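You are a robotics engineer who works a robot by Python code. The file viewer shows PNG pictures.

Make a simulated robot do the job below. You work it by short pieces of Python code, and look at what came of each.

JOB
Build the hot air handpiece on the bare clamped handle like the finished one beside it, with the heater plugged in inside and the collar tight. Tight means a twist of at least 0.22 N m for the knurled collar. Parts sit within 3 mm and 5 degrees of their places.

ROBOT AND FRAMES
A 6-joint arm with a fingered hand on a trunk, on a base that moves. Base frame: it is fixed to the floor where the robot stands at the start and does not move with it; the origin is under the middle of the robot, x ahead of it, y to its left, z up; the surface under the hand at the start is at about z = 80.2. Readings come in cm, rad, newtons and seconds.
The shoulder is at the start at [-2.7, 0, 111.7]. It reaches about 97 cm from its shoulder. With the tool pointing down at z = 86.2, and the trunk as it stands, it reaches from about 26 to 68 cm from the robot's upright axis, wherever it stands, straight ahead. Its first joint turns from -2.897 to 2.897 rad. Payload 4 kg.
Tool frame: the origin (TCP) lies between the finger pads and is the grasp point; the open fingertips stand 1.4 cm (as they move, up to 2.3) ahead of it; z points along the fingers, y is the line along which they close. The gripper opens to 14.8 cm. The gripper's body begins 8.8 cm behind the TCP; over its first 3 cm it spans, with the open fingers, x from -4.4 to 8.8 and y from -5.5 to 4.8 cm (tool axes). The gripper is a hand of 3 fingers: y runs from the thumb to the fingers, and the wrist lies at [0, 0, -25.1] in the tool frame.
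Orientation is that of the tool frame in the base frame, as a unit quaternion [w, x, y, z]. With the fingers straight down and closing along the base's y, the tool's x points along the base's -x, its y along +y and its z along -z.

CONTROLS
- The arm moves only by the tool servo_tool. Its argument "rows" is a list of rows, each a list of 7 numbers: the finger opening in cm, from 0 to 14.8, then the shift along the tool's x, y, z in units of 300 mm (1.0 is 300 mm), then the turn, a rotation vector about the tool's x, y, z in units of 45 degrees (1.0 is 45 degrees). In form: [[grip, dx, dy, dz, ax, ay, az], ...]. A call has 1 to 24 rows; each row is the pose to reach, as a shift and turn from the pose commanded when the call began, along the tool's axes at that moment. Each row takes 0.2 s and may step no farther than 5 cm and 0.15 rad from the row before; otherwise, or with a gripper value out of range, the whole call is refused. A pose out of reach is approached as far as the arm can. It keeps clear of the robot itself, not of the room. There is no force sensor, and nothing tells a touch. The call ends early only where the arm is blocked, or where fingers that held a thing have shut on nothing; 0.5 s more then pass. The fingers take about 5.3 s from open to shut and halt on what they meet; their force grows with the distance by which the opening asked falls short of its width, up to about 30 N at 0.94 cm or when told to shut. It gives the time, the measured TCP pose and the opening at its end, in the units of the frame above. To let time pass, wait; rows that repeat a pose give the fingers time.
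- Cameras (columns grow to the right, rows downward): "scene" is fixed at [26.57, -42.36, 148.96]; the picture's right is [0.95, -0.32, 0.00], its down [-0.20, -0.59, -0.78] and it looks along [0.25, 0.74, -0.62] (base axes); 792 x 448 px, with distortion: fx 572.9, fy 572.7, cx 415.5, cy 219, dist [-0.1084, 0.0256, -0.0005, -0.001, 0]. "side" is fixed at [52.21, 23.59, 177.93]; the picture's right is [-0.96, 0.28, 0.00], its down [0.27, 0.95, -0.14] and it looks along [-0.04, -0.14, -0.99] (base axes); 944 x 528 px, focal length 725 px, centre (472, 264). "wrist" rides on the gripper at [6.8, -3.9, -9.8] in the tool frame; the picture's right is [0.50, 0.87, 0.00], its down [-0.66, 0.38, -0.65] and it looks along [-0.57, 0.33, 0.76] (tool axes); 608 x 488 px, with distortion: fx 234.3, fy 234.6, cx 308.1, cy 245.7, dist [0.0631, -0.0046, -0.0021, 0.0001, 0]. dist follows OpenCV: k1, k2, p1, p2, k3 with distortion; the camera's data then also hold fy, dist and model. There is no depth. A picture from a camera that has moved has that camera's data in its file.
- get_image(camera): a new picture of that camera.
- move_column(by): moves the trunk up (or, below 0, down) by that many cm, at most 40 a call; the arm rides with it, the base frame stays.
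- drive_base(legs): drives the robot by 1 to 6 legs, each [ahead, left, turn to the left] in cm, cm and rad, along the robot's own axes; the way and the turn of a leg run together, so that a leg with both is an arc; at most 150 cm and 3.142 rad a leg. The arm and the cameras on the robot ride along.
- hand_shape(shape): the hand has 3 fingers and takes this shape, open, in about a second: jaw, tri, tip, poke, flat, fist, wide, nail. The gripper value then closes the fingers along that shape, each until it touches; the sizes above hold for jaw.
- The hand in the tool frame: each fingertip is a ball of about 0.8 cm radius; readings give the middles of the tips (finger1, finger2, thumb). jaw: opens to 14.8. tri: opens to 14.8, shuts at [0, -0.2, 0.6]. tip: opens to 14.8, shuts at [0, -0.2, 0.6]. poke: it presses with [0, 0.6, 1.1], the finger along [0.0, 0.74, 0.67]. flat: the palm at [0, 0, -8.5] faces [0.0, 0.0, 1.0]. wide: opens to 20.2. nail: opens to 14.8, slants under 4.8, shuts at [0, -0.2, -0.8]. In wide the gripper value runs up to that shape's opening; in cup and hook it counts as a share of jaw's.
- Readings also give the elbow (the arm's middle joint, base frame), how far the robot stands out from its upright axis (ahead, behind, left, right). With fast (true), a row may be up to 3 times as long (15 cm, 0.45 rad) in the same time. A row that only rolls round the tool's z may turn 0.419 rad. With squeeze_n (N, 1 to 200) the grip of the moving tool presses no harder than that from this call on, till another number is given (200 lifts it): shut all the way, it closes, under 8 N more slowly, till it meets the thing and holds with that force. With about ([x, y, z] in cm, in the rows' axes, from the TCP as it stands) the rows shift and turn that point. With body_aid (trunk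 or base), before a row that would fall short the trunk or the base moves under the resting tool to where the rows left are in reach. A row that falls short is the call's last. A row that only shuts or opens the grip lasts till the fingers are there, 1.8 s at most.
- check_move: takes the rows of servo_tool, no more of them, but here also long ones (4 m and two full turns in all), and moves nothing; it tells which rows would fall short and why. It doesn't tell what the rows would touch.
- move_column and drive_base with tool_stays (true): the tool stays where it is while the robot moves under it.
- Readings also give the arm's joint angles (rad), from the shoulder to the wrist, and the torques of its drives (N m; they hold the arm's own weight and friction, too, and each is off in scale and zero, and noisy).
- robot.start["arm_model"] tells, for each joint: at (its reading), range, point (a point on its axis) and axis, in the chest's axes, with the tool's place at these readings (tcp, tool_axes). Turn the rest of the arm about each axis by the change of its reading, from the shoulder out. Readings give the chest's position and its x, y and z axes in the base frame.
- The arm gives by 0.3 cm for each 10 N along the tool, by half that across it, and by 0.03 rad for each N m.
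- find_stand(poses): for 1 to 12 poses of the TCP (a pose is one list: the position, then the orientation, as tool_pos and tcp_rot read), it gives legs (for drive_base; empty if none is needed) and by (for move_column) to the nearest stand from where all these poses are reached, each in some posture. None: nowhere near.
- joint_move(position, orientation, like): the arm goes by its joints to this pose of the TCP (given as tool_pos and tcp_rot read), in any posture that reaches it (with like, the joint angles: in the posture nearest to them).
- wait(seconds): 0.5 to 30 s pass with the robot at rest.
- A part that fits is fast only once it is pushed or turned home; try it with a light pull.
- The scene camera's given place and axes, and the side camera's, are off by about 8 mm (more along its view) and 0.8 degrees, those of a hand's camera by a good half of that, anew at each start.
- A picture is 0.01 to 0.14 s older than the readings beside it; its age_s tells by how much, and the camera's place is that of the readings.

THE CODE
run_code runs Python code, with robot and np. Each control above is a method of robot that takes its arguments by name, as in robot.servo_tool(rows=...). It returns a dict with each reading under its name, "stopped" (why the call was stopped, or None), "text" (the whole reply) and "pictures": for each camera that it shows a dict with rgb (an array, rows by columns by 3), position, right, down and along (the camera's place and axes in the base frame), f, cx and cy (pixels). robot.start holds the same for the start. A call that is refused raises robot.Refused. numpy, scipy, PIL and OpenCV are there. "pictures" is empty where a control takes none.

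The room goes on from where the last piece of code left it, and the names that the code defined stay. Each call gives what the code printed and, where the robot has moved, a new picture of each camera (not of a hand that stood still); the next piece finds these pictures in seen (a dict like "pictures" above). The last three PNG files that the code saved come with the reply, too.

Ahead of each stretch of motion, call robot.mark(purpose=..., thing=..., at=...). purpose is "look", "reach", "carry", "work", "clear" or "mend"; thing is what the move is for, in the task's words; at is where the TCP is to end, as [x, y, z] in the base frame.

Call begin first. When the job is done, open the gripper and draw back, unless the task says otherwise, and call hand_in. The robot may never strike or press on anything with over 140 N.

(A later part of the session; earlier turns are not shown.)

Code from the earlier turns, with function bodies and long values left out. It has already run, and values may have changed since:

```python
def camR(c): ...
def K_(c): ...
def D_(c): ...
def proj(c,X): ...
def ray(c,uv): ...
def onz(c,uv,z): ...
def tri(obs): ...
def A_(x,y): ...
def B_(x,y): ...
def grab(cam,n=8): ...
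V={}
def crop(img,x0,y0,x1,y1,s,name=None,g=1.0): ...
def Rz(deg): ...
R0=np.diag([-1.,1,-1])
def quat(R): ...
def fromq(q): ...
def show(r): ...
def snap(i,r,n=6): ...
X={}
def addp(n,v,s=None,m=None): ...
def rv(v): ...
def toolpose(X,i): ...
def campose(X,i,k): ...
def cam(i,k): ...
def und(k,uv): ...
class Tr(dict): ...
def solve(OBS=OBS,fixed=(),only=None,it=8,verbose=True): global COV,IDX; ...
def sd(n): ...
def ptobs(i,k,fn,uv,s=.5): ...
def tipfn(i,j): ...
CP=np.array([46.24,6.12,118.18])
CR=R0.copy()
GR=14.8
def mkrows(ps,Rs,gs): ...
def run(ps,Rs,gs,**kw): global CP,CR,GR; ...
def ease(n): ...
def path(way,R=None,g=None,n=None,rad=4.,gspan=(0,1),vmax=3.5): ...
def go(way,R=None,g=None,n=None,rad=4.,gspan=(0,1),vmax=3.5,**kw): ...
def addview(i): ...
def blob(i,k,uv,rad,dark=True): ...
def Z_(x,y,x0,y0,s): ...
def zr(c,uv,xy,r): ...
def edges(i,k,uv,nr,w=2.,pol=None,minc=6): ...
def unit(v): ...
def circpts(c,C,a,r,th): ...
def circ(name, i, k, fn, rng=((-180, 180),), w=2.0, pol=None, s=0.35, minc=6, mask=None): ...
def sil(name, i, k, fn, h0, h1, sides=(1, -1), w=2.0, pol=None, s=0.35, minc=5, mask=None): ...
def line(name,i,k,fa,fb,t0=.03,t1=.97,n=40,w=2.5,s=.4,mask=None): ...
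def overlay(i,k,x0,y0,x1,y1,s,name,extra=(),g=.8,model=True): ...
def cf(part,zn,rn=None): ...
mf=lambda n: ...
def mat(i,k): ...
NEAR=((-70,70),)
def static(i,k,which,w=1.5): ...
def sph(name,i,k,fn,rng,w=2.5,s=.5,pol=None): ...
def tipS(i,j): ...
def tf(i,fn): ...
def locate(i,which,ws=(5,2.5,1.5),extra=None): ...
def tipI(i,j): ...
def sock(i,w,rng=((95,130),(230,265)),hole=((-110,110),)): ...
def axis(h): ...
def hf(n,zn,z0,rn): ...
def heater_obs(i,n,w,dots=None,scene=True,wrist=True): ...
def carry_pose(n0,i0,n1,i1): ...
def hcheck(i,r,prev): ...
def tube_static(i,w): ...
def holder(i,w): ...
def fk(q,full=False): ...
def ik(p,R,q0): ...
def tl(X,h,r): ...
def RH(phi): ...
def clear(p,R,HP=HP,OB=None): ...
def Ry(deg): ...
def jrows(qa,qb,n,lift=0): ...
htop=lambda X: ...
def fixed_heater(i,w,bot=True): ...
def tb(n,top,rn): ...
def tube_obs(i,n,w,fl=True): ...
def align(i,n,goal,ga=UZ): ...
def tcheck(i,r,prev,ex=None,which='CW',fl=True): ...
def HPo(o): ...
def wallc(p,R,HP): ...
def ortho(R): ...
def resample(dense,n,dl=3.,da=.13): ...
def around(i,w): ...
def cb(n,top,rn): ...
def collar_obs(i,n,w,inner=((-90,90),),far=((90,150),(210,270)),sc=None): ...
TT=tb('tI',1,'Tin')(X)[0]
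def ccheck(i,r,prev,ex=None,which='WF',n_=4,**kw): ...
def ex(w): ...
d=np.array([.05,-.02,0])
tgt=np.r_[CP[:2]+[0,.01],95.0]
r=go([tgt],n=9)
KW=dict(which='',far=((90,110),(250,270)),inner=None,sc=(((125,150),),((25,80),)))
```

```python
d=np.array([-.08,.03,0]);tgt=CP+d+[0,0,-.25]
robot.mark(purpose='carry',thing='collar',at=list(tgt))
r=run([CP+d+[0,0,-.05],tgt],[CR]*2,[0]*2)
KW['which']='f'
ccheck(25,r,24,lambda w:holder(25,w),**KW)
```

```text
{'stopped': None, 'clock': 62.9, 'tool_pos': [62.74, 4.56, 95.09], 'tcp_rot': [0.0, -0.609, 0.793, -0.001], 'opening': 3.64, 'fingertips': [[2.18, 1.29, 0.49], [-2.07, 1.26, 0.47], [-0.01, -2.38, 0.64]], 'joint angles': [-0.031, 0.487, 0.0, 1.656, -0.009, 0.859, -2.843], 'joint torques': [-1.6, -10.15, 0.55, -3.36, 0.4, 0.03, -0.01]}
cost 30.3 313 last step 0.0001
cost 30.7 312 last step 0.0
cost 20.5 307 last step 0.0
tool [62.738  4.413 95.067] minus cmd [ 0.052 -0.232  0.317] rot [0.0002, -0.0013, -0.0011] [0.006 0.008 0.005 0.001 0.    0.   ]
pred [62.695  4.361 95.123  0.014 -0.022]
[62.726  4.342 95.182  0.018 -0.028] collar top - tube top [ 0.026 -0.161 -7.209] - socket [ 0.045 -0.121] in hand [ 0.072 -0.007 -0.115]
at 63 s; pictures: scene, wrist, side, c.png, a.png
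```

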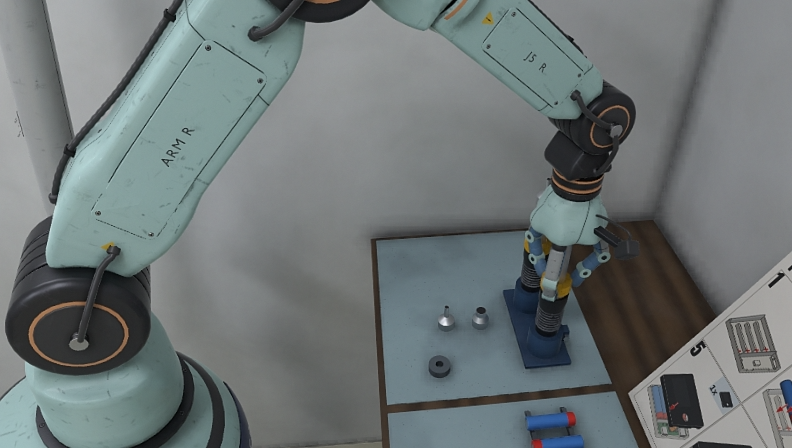

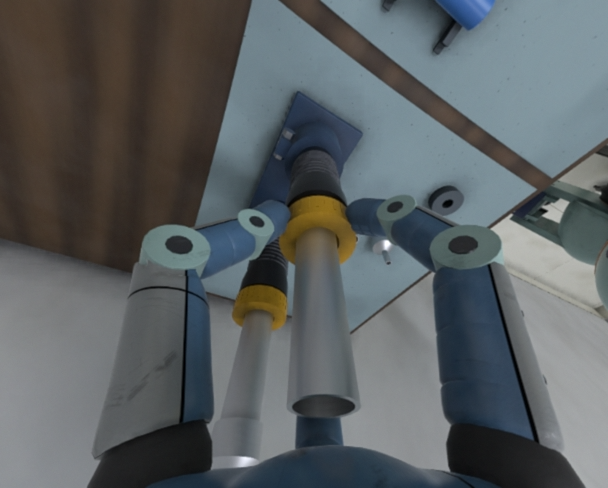

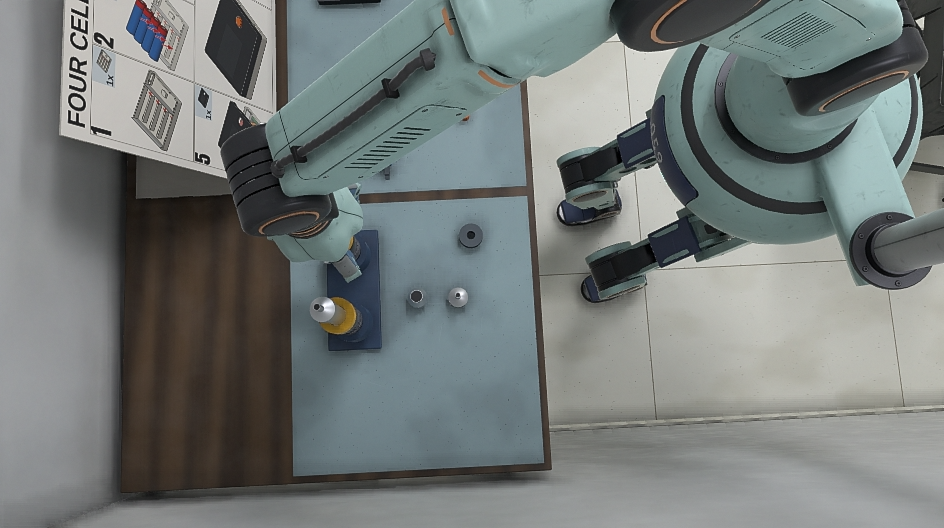

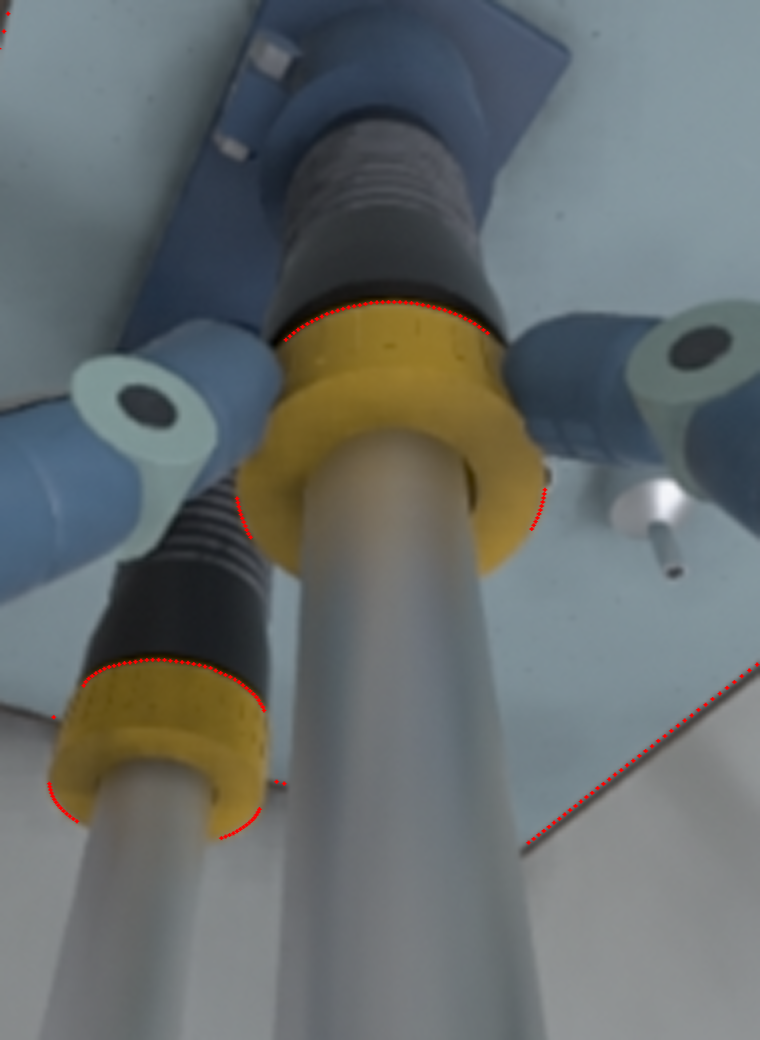

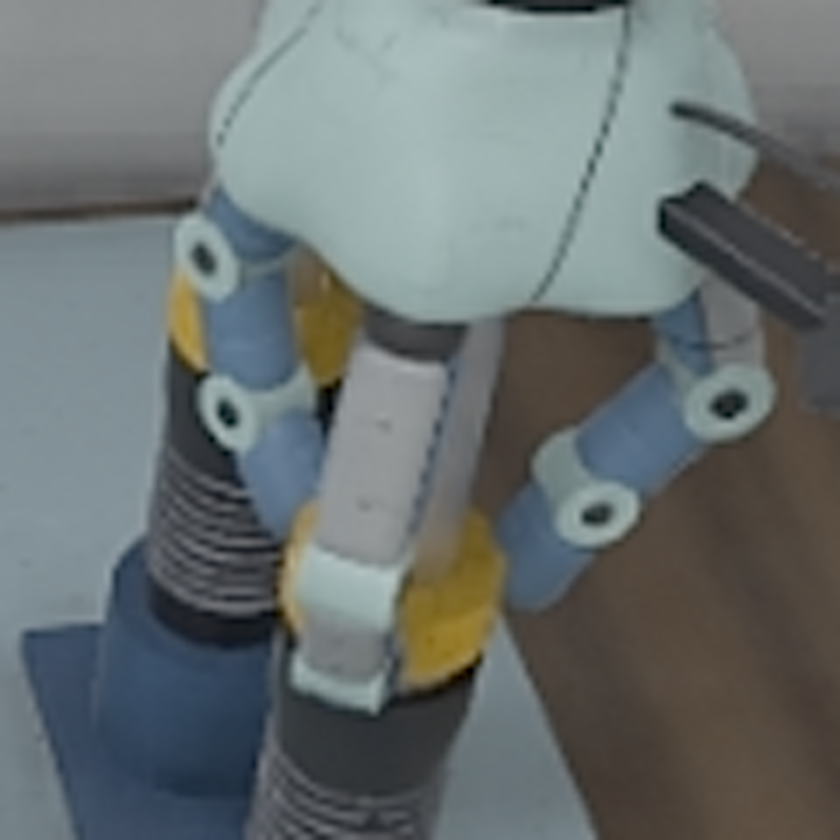

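```python
YAW=75.
def roll(to,z=None,xy=None,step=14,g=None,pre=(),post=(),**kw):
    global YAW
    n=max(2,int(np.ceil(abs(to-YAW)/step))+1)
    prof=np.r_[.5,np.ones(n-2),.5];u=np.cumsum(prof)/prof.sum()
    t=np.r_[CP[:2] if xy is None else xy,CP[2] if z is None else z]
    g=(pre[-1] if pre else GR) if g is None else g
    ps=[CP.copy() for _ in pre]+[CP+(t-CP)*a for a in u]+[t for _ in post]
    Rs=[CR for _ in pre]+[Rz(YAW+(to-YAW)*a)@R0 for a in u]+[Rz(to)@R0 for _ in post]
    r=run(ps,Rs,list(pre)+[g]*n+list(post),**kw);YAW=to;return r
robot.mark(purpose='work',thing='collar',at=[CP[0],CP[1],94.78])
r=roll(-15,z=94.78,xy=CP[:2]+[.02,-.03],squeeze_n=10)
KW=dict(which='',far=((90,110),(250,270)),inner=None,sc=(None,((-80,80),)))
ccheck(26,r,25,None,**dict(KW,which='NW'))
```

```text
{'stopped': None, 'clock': 64.9, 'tool_pos': [62.7, 4.54, 95.05], 'tcp_rot': [0.004, 0.13, 0.991, -0.002], 'opening': 3.71, 'fingertips': [[2.18, 1.29, 0.49], [-2.23, 1.29, 0.49], [0.02, -2.56, 0.53]], 'joint angles': [-0.031, 0.483, 0.0, 1.663, -0.01, 0.85, -1.272], 'joint torques': [-1.66, -10.84, 0.62, -4.52, 0.59, 0.13, -0.01]}
cost 12.3 137 last step 0.0002
cost 12.1 137 last step 0.0
cost 12.1 137 last step 0.0
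tool [62.632  4.511 95.01 ] minus cmd [-0.075 -0.104  0.23 ] rot [-0.0032, -0.0058, 0.0014] [0.016 0.009 0.011 0.001 0.001 0.001]
pred [62.559  4.523 95.124 -0.034 -0.016]
[62.581  4.409 95.154 -0.047 -0.033] collar top - tube top [-0.12  -0.094 -7.236] - socket [-0.101 -0.053] in hand [ 0.022 -0.112 -0.144]
at 65 s; pictures: scene, wrist, side, c.png, a.png
```

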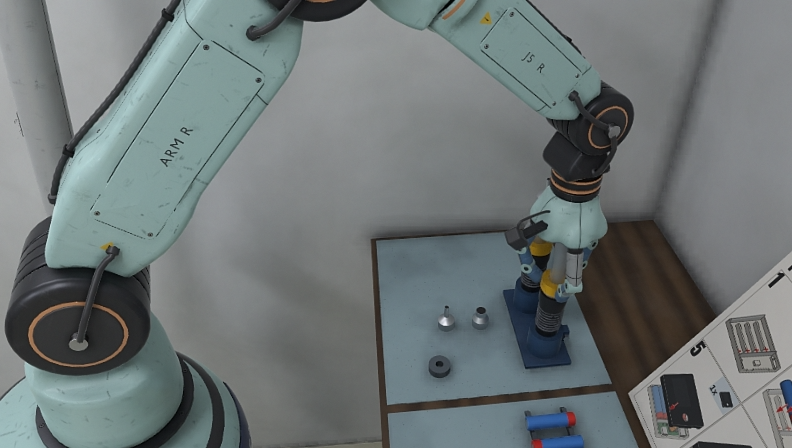

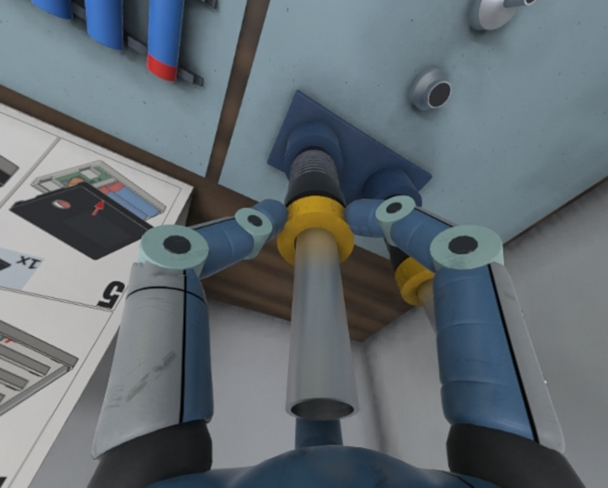

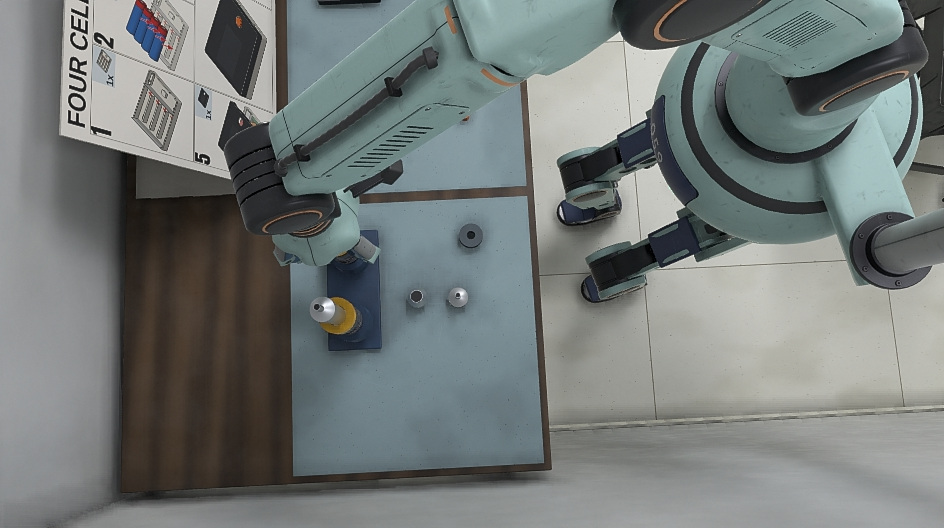

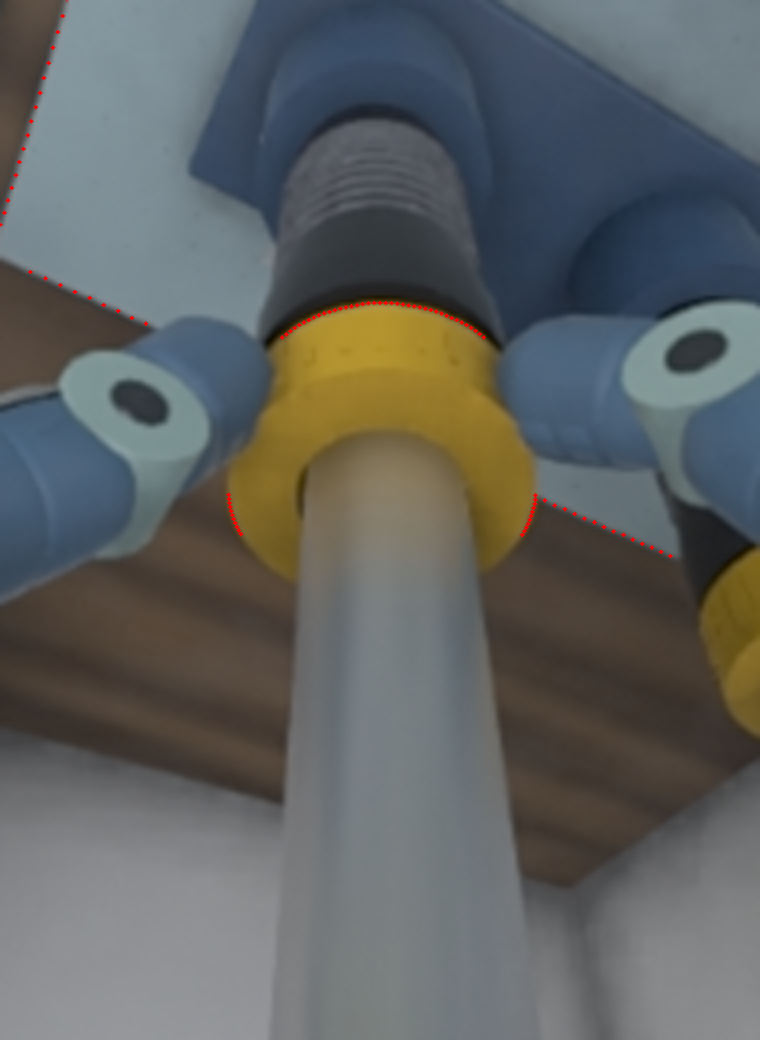

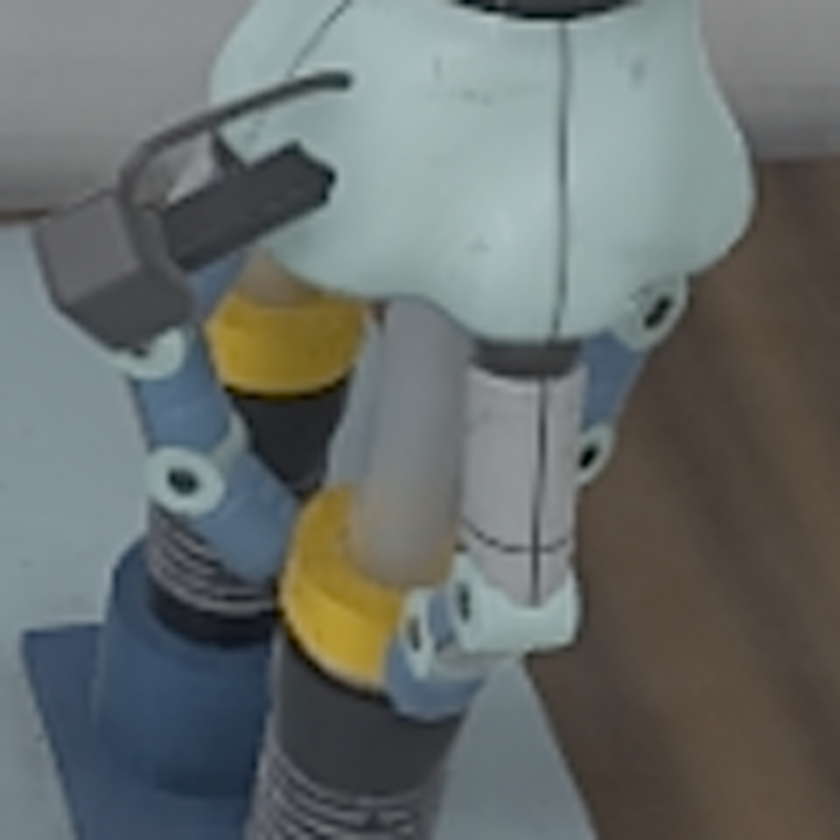

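```python
robot.mark(purpose='work',thing='collar',at=[CP[0],CP[1],94.82])
r=roll(-97,z=94.82,xy=CP[:2]+[.03,-.06])
ccheck(27,r,26,None,**dict(KW,which=''))
```

```text
{'stopped': None, 'clock': 66.6, 'tool_pos': [62.6, 4.57, 94.83], 'tcp_rot': [0.001, 0.748, 0.664, 0.0], 'opening': 3.68, 'fingertips': [[2.18, 1.29, 0.49], [-2.23, 1.29, 0.49], [0.02, -2.56, 0.53]], 'joint angles': [-0.03, 0.485, 0.0, 1.658, -0.009, 0.857, 0.152], 'joint torques': [-1.28, -12.31, 0.62, -5.66, 0.33, -0.23, 0.0]}
cost 1.0 73 last step 0.0
cost 1.0 73 last step 0.0
cost 1.0 73 last step 0.0
tool [62.702  4.541 94.993] minus cmd [-0.034 -0.014  0.173] rot [-0.0014, 0.0011, 0.0054] [0.039 0.052 0.072 0.001 0.001 0.001]
pred [62.594  4.576 95.137 -0.041  0.037]
[62.647  4.496 95.001 -0.064 -0.009] collar top - tube top [-0.053 -0.007 -7.39 ] - socket [-0.034  0.033] in hand [-0.052 -0.049 -0.007]
at 67 s; pictures: scene, wrist, side, c.png, a.png
```

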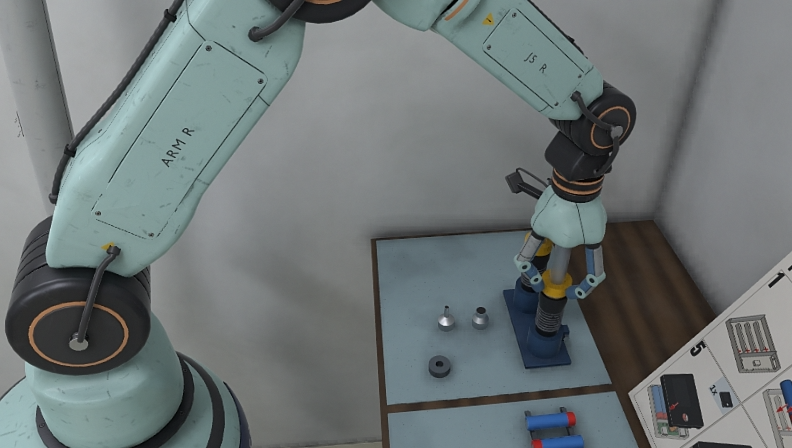

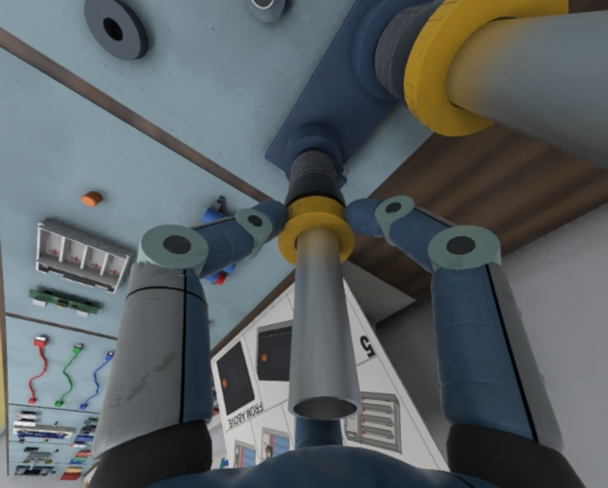

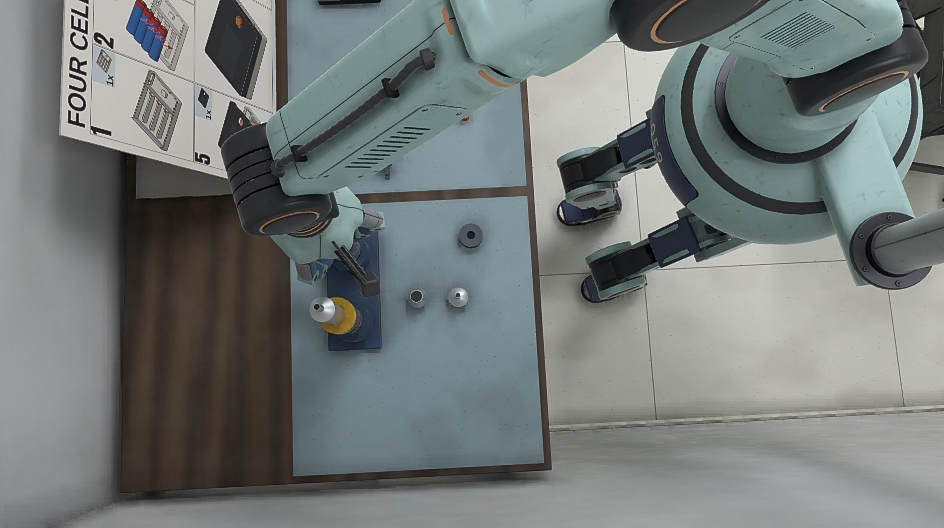

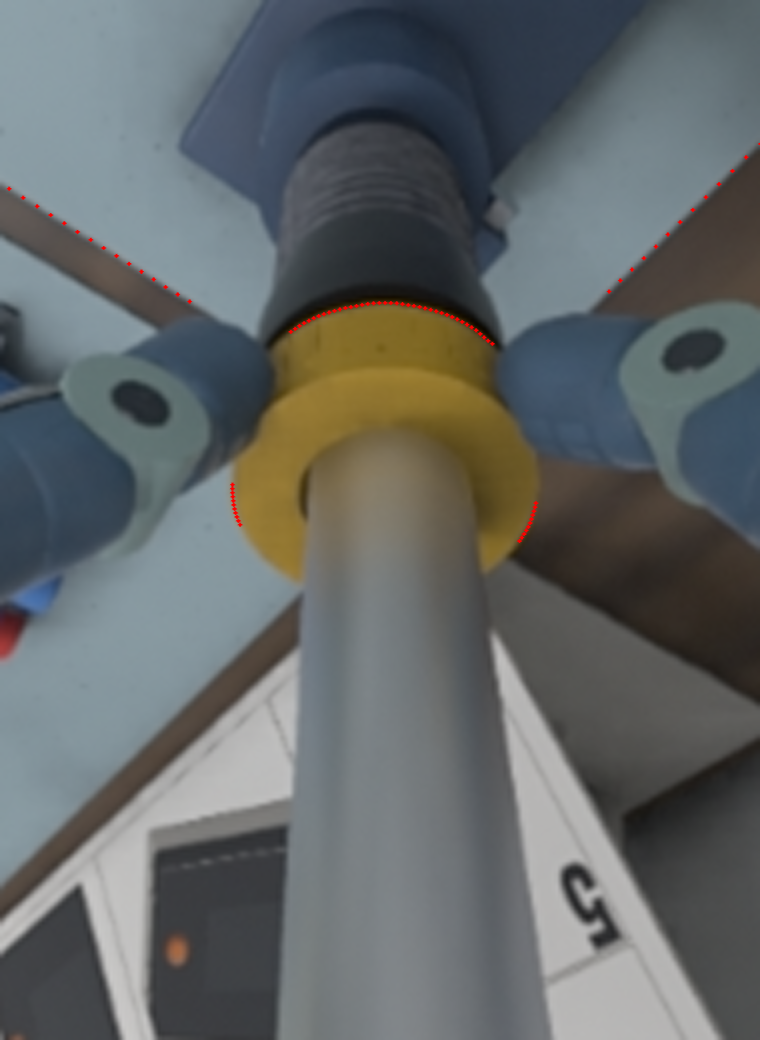

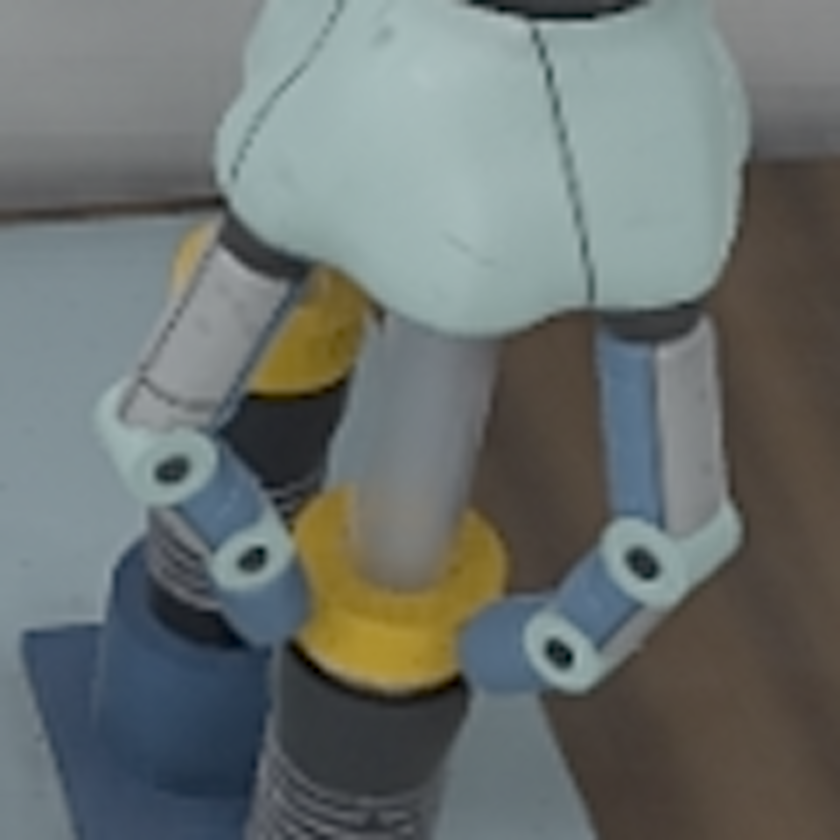

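```python
def exF(i):
    def ex(w):
        holder(i,w);circ('Fc0',i,'wrist',cf('F','Fc0','Cout'),NEAR,w,-1)
    return ex
def cfit(i):
    locate(i,'',extra=exF(i));n='c%d'%i;p,R=toolpose(X,i)
    addp(n,np.r_[X['S'],p[2]+.08,0,0],np.array([.15,.15,.3,.05,.05]))
    for w in(4,2,1.5):
        collar_obs(i,n,w,far=((90,120),(240,270)),inner=None,sc=(((95,130),),((-45,45),)));circ('cnear',i,'wrist',cb(n,1,'Cout'),((-45,45),),min(w,2),-1,minc=3);solve(only=[n],it=3,verbose=False)
    h=X[n];print('collar',h,sd(n),'- socket',h[:2]-X['S'],'bottom above finished',round(h[2]-(X['Cin'][0]-X['Cbot'][0])-X['Fc0'][0],3))
    overlay(i,'wrist',230,150,410,320,5,'c.png',model=False);crop(V[i]['scene']['img'],510,230,600,320,8,'a.png',.7)
cfit(27)
robot.mark(purpose='work',thing='collar',at=[CP[0],CP[1],94.85])
r=roll(78,z=94.87,xy=CP[:2]+[0,-.0],step=21,pre=(5.3,),post=(0,))
assert r['stopped'] is None
robot.mark(purpose='work',thing='collar',at=[CP[0],CP[1],94.72])
r=roll(-97,z=94.72,step=16)
snap(28,r,4);addview(28);cfit(28)
```

```text
cost 43.6 230 last step 0.0005
cost 40.4 232 last step 0.0
cost 40.5 234 last step 0.0
tool [62.693  4.556 95.017] minus cmd [-0.044  0.     0.197] rot [-0.0009, 0.001, 0.0058] [0.004 0.003 0.007 0.001 0.    0.   ]
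collar [62.656  4.538 95.094  0.003 -0.024] [0.005 0.007 0.013 0.004 0.003] - socket [-0.026  0.075] bottom above finished 0.639
{'stopped': None, 'clock': 71.3, 'tool_pos': [62.72, 4.56, 94.71], 'tcp_rot': [0.0, -0.629, 0.778, 0.001], 'opening': 3.8, 'fingertips': [[2.34, 1.3, 0.51], [-2.24, 1.26, 0.46], [0.02, -2.56, 0.53]], 'joint angles': [-0.028, 0.487, 0.0, 1.66, -0.003, 0.852, -2.901], 'joint torques': [0.17, -14.17, 0.52, -7.89, -0.19, -0.12, -0.04]}
{'stopped': None, 'clock': 74.2, 'tool_pos': [62.63, 4.46, 94.63], 'tcp_rot': [0.0, 0.752, 0.66, -0.003], 'opening': 3.85, 'fingertips': [[2.02, 1.26, 0.53], [-2.28, 1.17, 0.45], [0.04, -2.62, 0.5]], 'joint angles': [-0.031, 0.492, 0.0, 1.658, -0.012, 0.855, 0.168], 'joint torques': [-1.42, -13.79, 0.53, -7.09, 0.58, -0.21, -0.01]}
cost 21.4 172 last step 0.0015
cost 15.7 175 last step 0.0
cost 15.1 177 last step 0.0
tool [62.697  4.614 94.704] minus cmd [-0.04   0.059 -0.016] rot [-0.0041, 0.0028, -0.0068] [0.006 0.004 0.012 0.001 0.    0.001]
collar [62.659  4.531 94.964  0.005 -0.027] [0.005 0.008 0.013 0.004 0.003] - socket [-0.022  0.069] bottom above finished 0.508
at 74 s; pictures: scene, wrist, side, c.png, a.png
```

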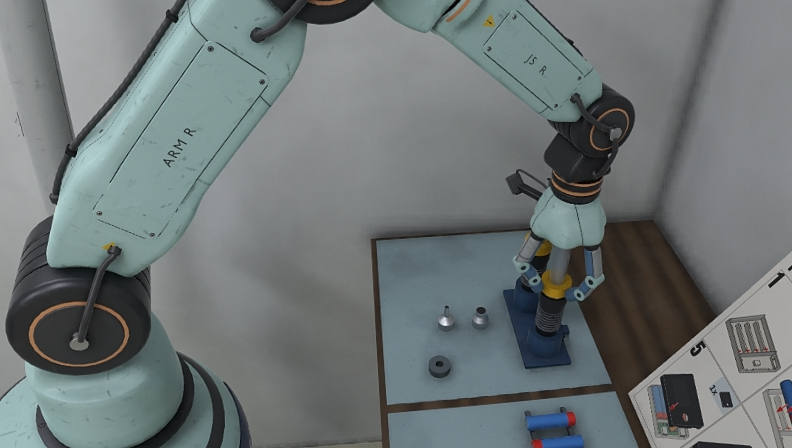

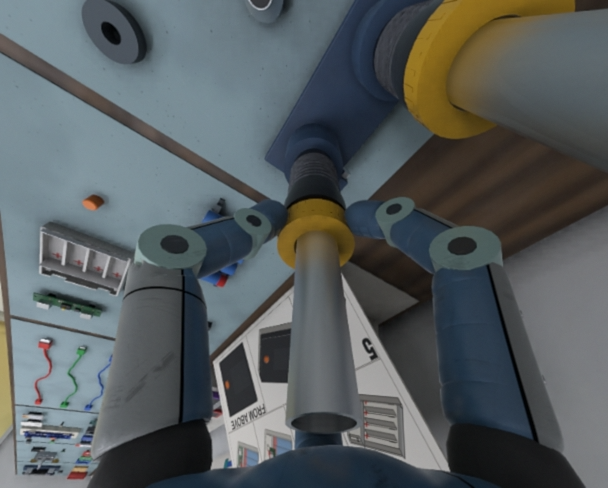

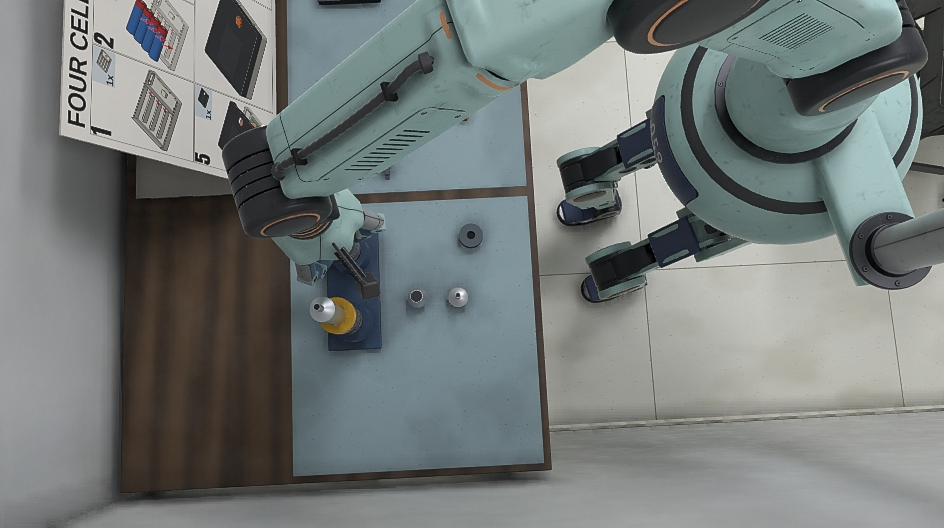

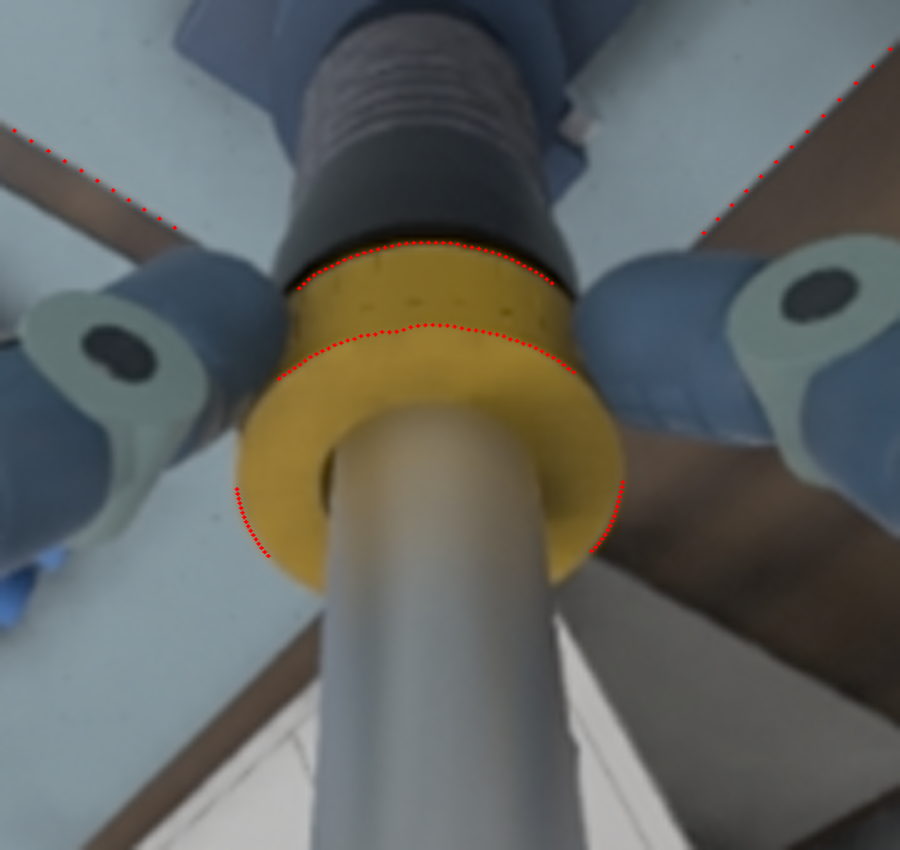

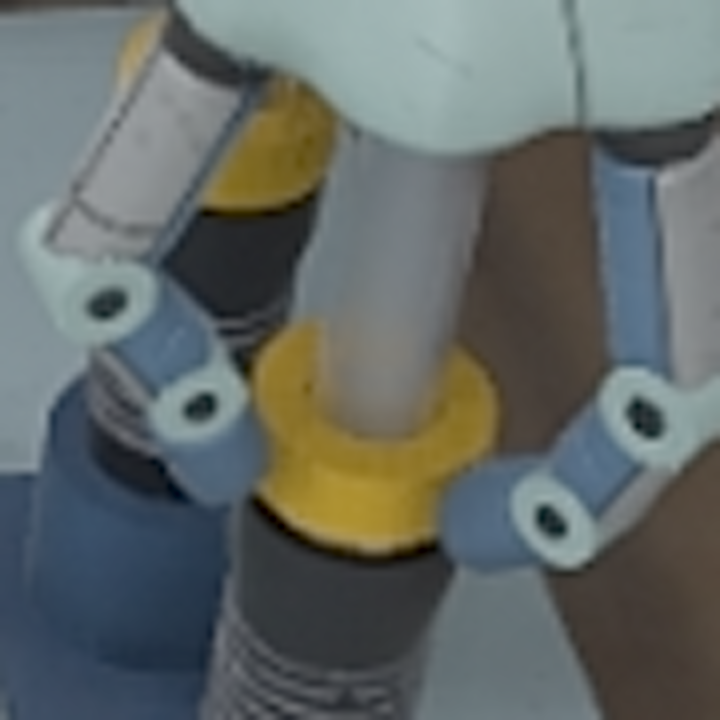

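```python
XY0=CP[:2].copy();XY1=XY0+[0,-.06]
def stroke(i,z0,z1,to=-97,**kw):
    robot.mark(purpose='work',thing='collar',at=[XY0[0],XY0[1],z0])
    r=roll(78,z=z0,xy=XY0,step=21,pre=(5.3,),post=(0,),**kw)
    assert r['stopped'] is None
    robot.mark(purpose='work',thing='collar',at=[XY1[0],XY1[1],z1])
    r=roll(to,z=z1,xy=XY1,step=16)
    snap(i,r,4);addview(i)
    if to<-90: cfit(i)
    return r
r=stroke(29,94.85,94.68)
if r['joint torques'][6]<.1: r=stroke(30,94.72,94.56)
```

```text
{'stopped': None, 'clock': 78.5, 'tool_pos': [62.84, 4.6, 94.85], 'tcp_rot': [0.0, -0.63, 0.777, -0.001], 'opening': 3.57, 'fingertips': [[2.27, 1.28, 0.56], [-2.28, 1.23, 0.64], [0.04, -2.45, 0.52]], 'joint angles': [-0.03, 0.487, 0.0, 1.662, -0.007, 0.85, -2.901], 'joint torques': [-0.11, -13.57, 0.43, -6.8, -0.01, 0.01, -0.04]}
{'stopped': None, 'clock': 81.3, 'tool_pos': [62.61, 4.51, 94.55], 'tcp_rot': [-0.001, 0.75, 0.661, -0.002], 'opening': 3.61, 'fingertips': [[2.27, 1.28, 0.56], [-2.16, 1.15, 0.49], [0.04, -2.45, 0.52]], 'joint angles': [-0.028, 0.492, 0.0, 1.655, -0.007, 0.859, 0.159], 'joint torques': [-0.62, -13.76, 0.47, -8.78, 0.33, -0.76, 0.01]}
cost 15.2 170 last step 0.0001
cost 14.3 175 last step 0.0
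cost 14.3 176 last step 0.0
tool [62.668  4.52  94.719] minus cmd [-0.068  0.025  0.039] rot [-0.0017, 0.0055, -0.0033] [0.006 0.004 0.011 0.001 0.    0.001]
collar [62.648  4.556 94.915  0.002 -0.024] [0.005 0.007 0.012 0.004 0.003] - socket [-0.034  0.094] bottom above finished 0.459
{'stopped': None, 'clock': 86.0, 'tool_pos': [62.72, 4.59, 94.58], 'tcp_rot': [0.001, -0.629, 0.778, -0.001], 'opening': 3.51, 'fingertips': [[2.43, 1.48, 0.62], [-2.28, 1.2, 0.56], [0.04, -2.45, 0.52]], 'joint angles': [-0.031, 0.49, 0.0, 1.66, -0.007, 0.85, -2.894], 'joint torques': [-0.06, -14.21, 0.44, -5.96, -0.22, 0.31, -0.01]}
{'stopped': None, 'clock': 88.8, 'tool_pos': [62.6, 4.32, 94.61], 'tcp_rot': [-0.001, 0.748, 0.664, -0.003], 'opening': 3.52, 'fingertips': [[2.41, 1.31, 0.58], [-2.19, 1.21, 0.47], [0.04, -2.45, 0.52]], 'joint angles': [-0.026, 0.494, 0.0, 1.658, -0.003, 0.855, 0.147], 'joint torques': [-0.97, -13.65, 0.48, -8.23, 0.25, -0.45, 0.0]}
cost 15.3 166 last step 0.0002
cost 13.1 169 last step 0.0
cost 13.1 170 last step 0.0
tool [62.604  4.423 94.611] minus cmd [-0.133 -0.072  0.051] rot [0.0007, 0.006, 0.0035] [0.006 0.005 0.012 0.001 0.    0.001]
collar [62.647  4.546 94.807  0.005 -0.029] [0.005 0.007 0.013 0.004 0.003] - socket [-0.035  0.083] bottom above finished 0.351
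at 89 s; pictures: scene, wrist, side, c.png, a.png
```

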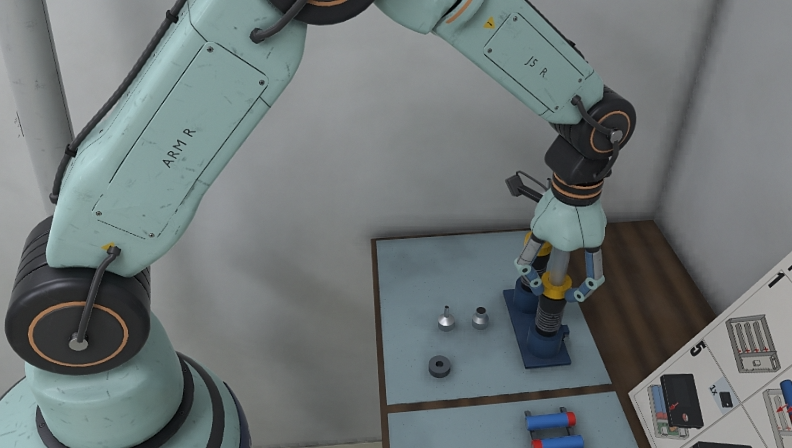

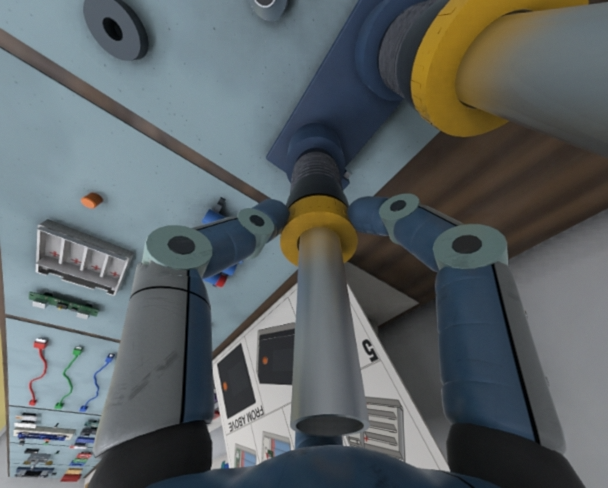

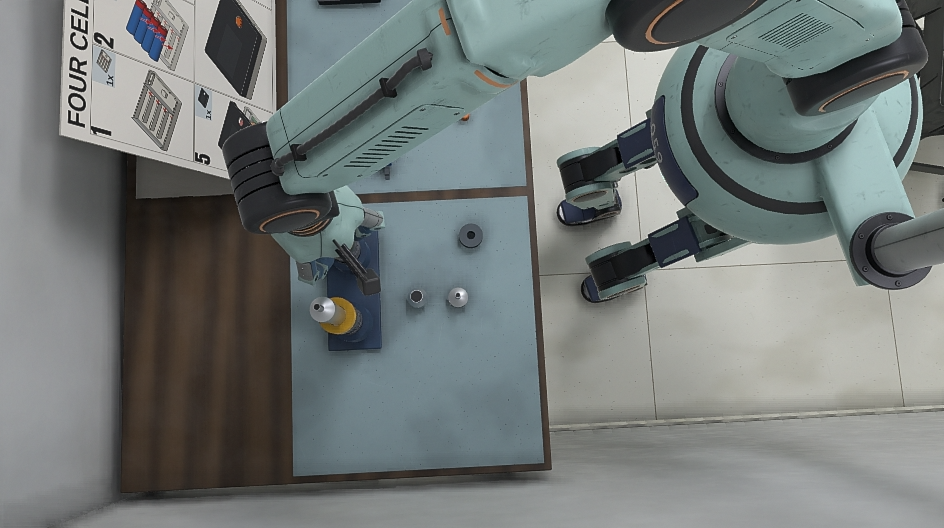

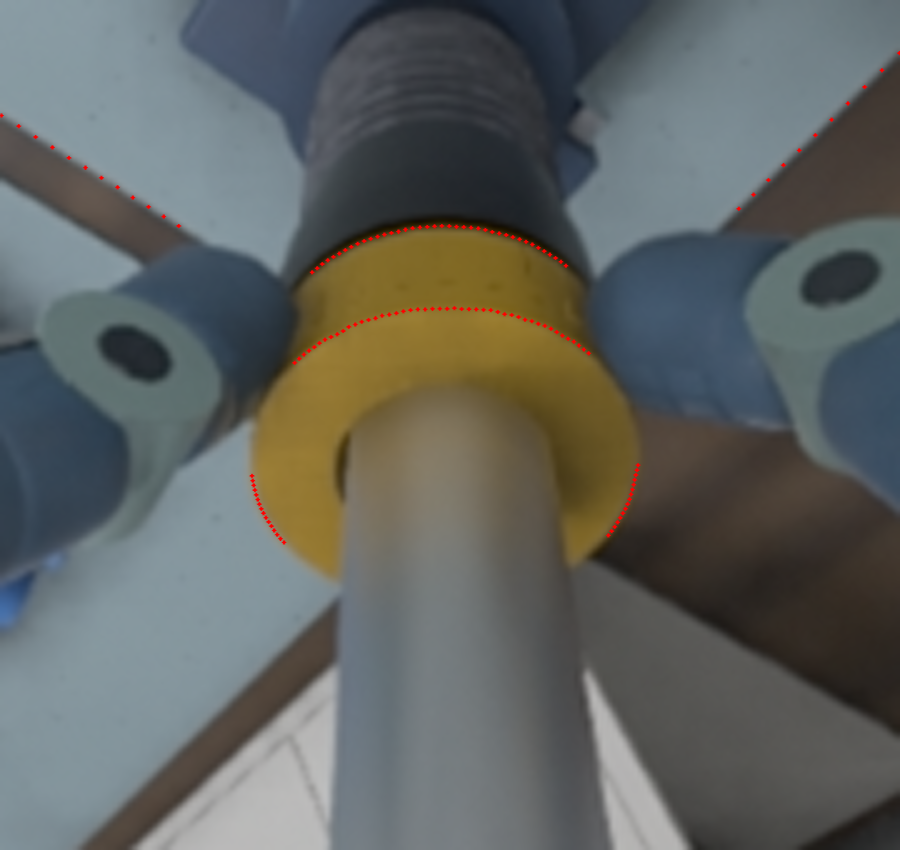

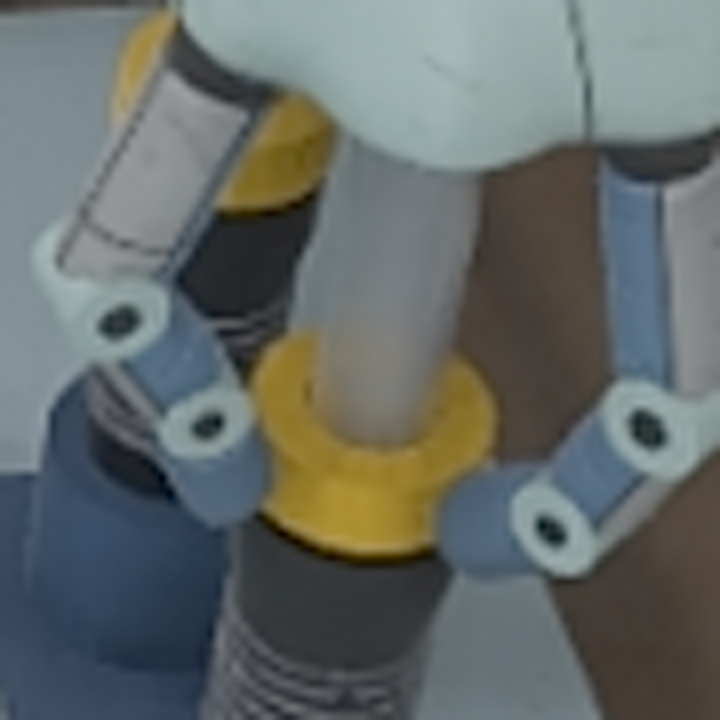

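```python
for i,z0 in((31,94.64),(32,94.56)):
    r=stroke(i,z0,z0-.13)
    if r['joint torques'][6]>.08: break
```

```text
{'stopped': None, 'clock': 93.4, 'tool_pos': [62.67, 4.5, 94.49], 'tcp_rot': [-0.002, -0.627, 0.779, 0.0], 'opening': 3.81, 'fingertips': [[2.23, 1.31, 0.51], [-2.19, 1.21, 0.47], [-0.06, -2.59, 0.47]], 'joint angles': [-0.03, 0.494, 0.0, 1.658, -0.009, 0.855, -2.89], 'joint torques': [-0.12, -14.33, 0.61, -7.63, -0.18, -0.22, -0.05]}
{'stopped': None, 'clock': 96.2, 'tool_pos': [62.84, 4.49, 94.52], 'tcp_rot': [0.0, 0.75, 0.662, -0.003], 'opening': 3.76, 'fingertips': [[2.23, 1.31, 0.51], [-2.19, 1.21, 0.47], [-0.06, -2.59, 0.47]], 'joint angles': [-0.03, 0.494, 0.0, 1.66, -0.009, 0.848, 0.159], 'joint torques': [-0.16, -14.21, 0.53, -6.83, 0.01, -0.17, -0.02]}
cost 16.7 168 last step 0.0001
cost 11.9 171 last step 0.0
cost 11.9 171 last step 0.0
tool [62.717  4.543 94.519] minus cmd [-0.019  0.048  0.009] rot [-0.0032, 0.0017, -0.0023] [0.006 0.004 0.012 0.001 0.    0.001]
collar [62.655  4.539 94.687  0.005 -0.027] [0.005 0.007 0.013 0.004 0.003] - socket [-0.027  0.076] bottom above finished 0.232
{'stopped': None, 'clock': 100.9, 'tool_pos': [62.7, 4.57, 94.37], 'tcp_rot': [0.001, -0.63, 0.777, -0.001], 'opening': 3.73, 'fingertips': [[2.19, 1.26, 0.56], [-2.24, 1.22, 0.59], [-0.06, -2.59, 0.47]], 'joint angles': [-0.03, 0.49, 0.0, 1.667, -0.003, 0.84, -2.902], 'joint torques': [-0.22, -14.11, 0.49, -7.72, -0.14, -0.27, -0.03]}
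{'stopped': None, 'clock': 104.2, 'tool_pos': [62.8, 4.51, 94.23], 'tcp_rot': [0.001, 0.749, 0.662, -0.001], 'opening': 3.69, 'fingertips': [[2.19, 1.26, 0.56], [-2.24, 1.22, 0.59], [-0.06, -2.59, 0.47]], 'joint angles': [-0.03, 0.494, 0.0, 1.663, -0.009, 0.843, 0.159], 'joint torques': [-0.64, -14.98, 0.44, -7.13, -0.02, 0.26, 0.04]}
cost 23.2 170 last step 0.0021
cost 17.1 173 last step 0.0001
cost 17.4 175 last step 0.0
tool [62.691  4.554 94.408] minus cmd [-0.046  0.058 -0.022] rot [-0.0014, 0.0008, -0.002] [0.006 0.004 0.012 0.001 0.    0.001]
collar [62.658  4.527 94.587  0.004 -0.023] [0.005 0.007 0.013 0.004 0.003] - socket [-0.024  0.065] bottom above finished 0.132
at 104 s; pictures: scene, wrist, side, c.png, a.png
```

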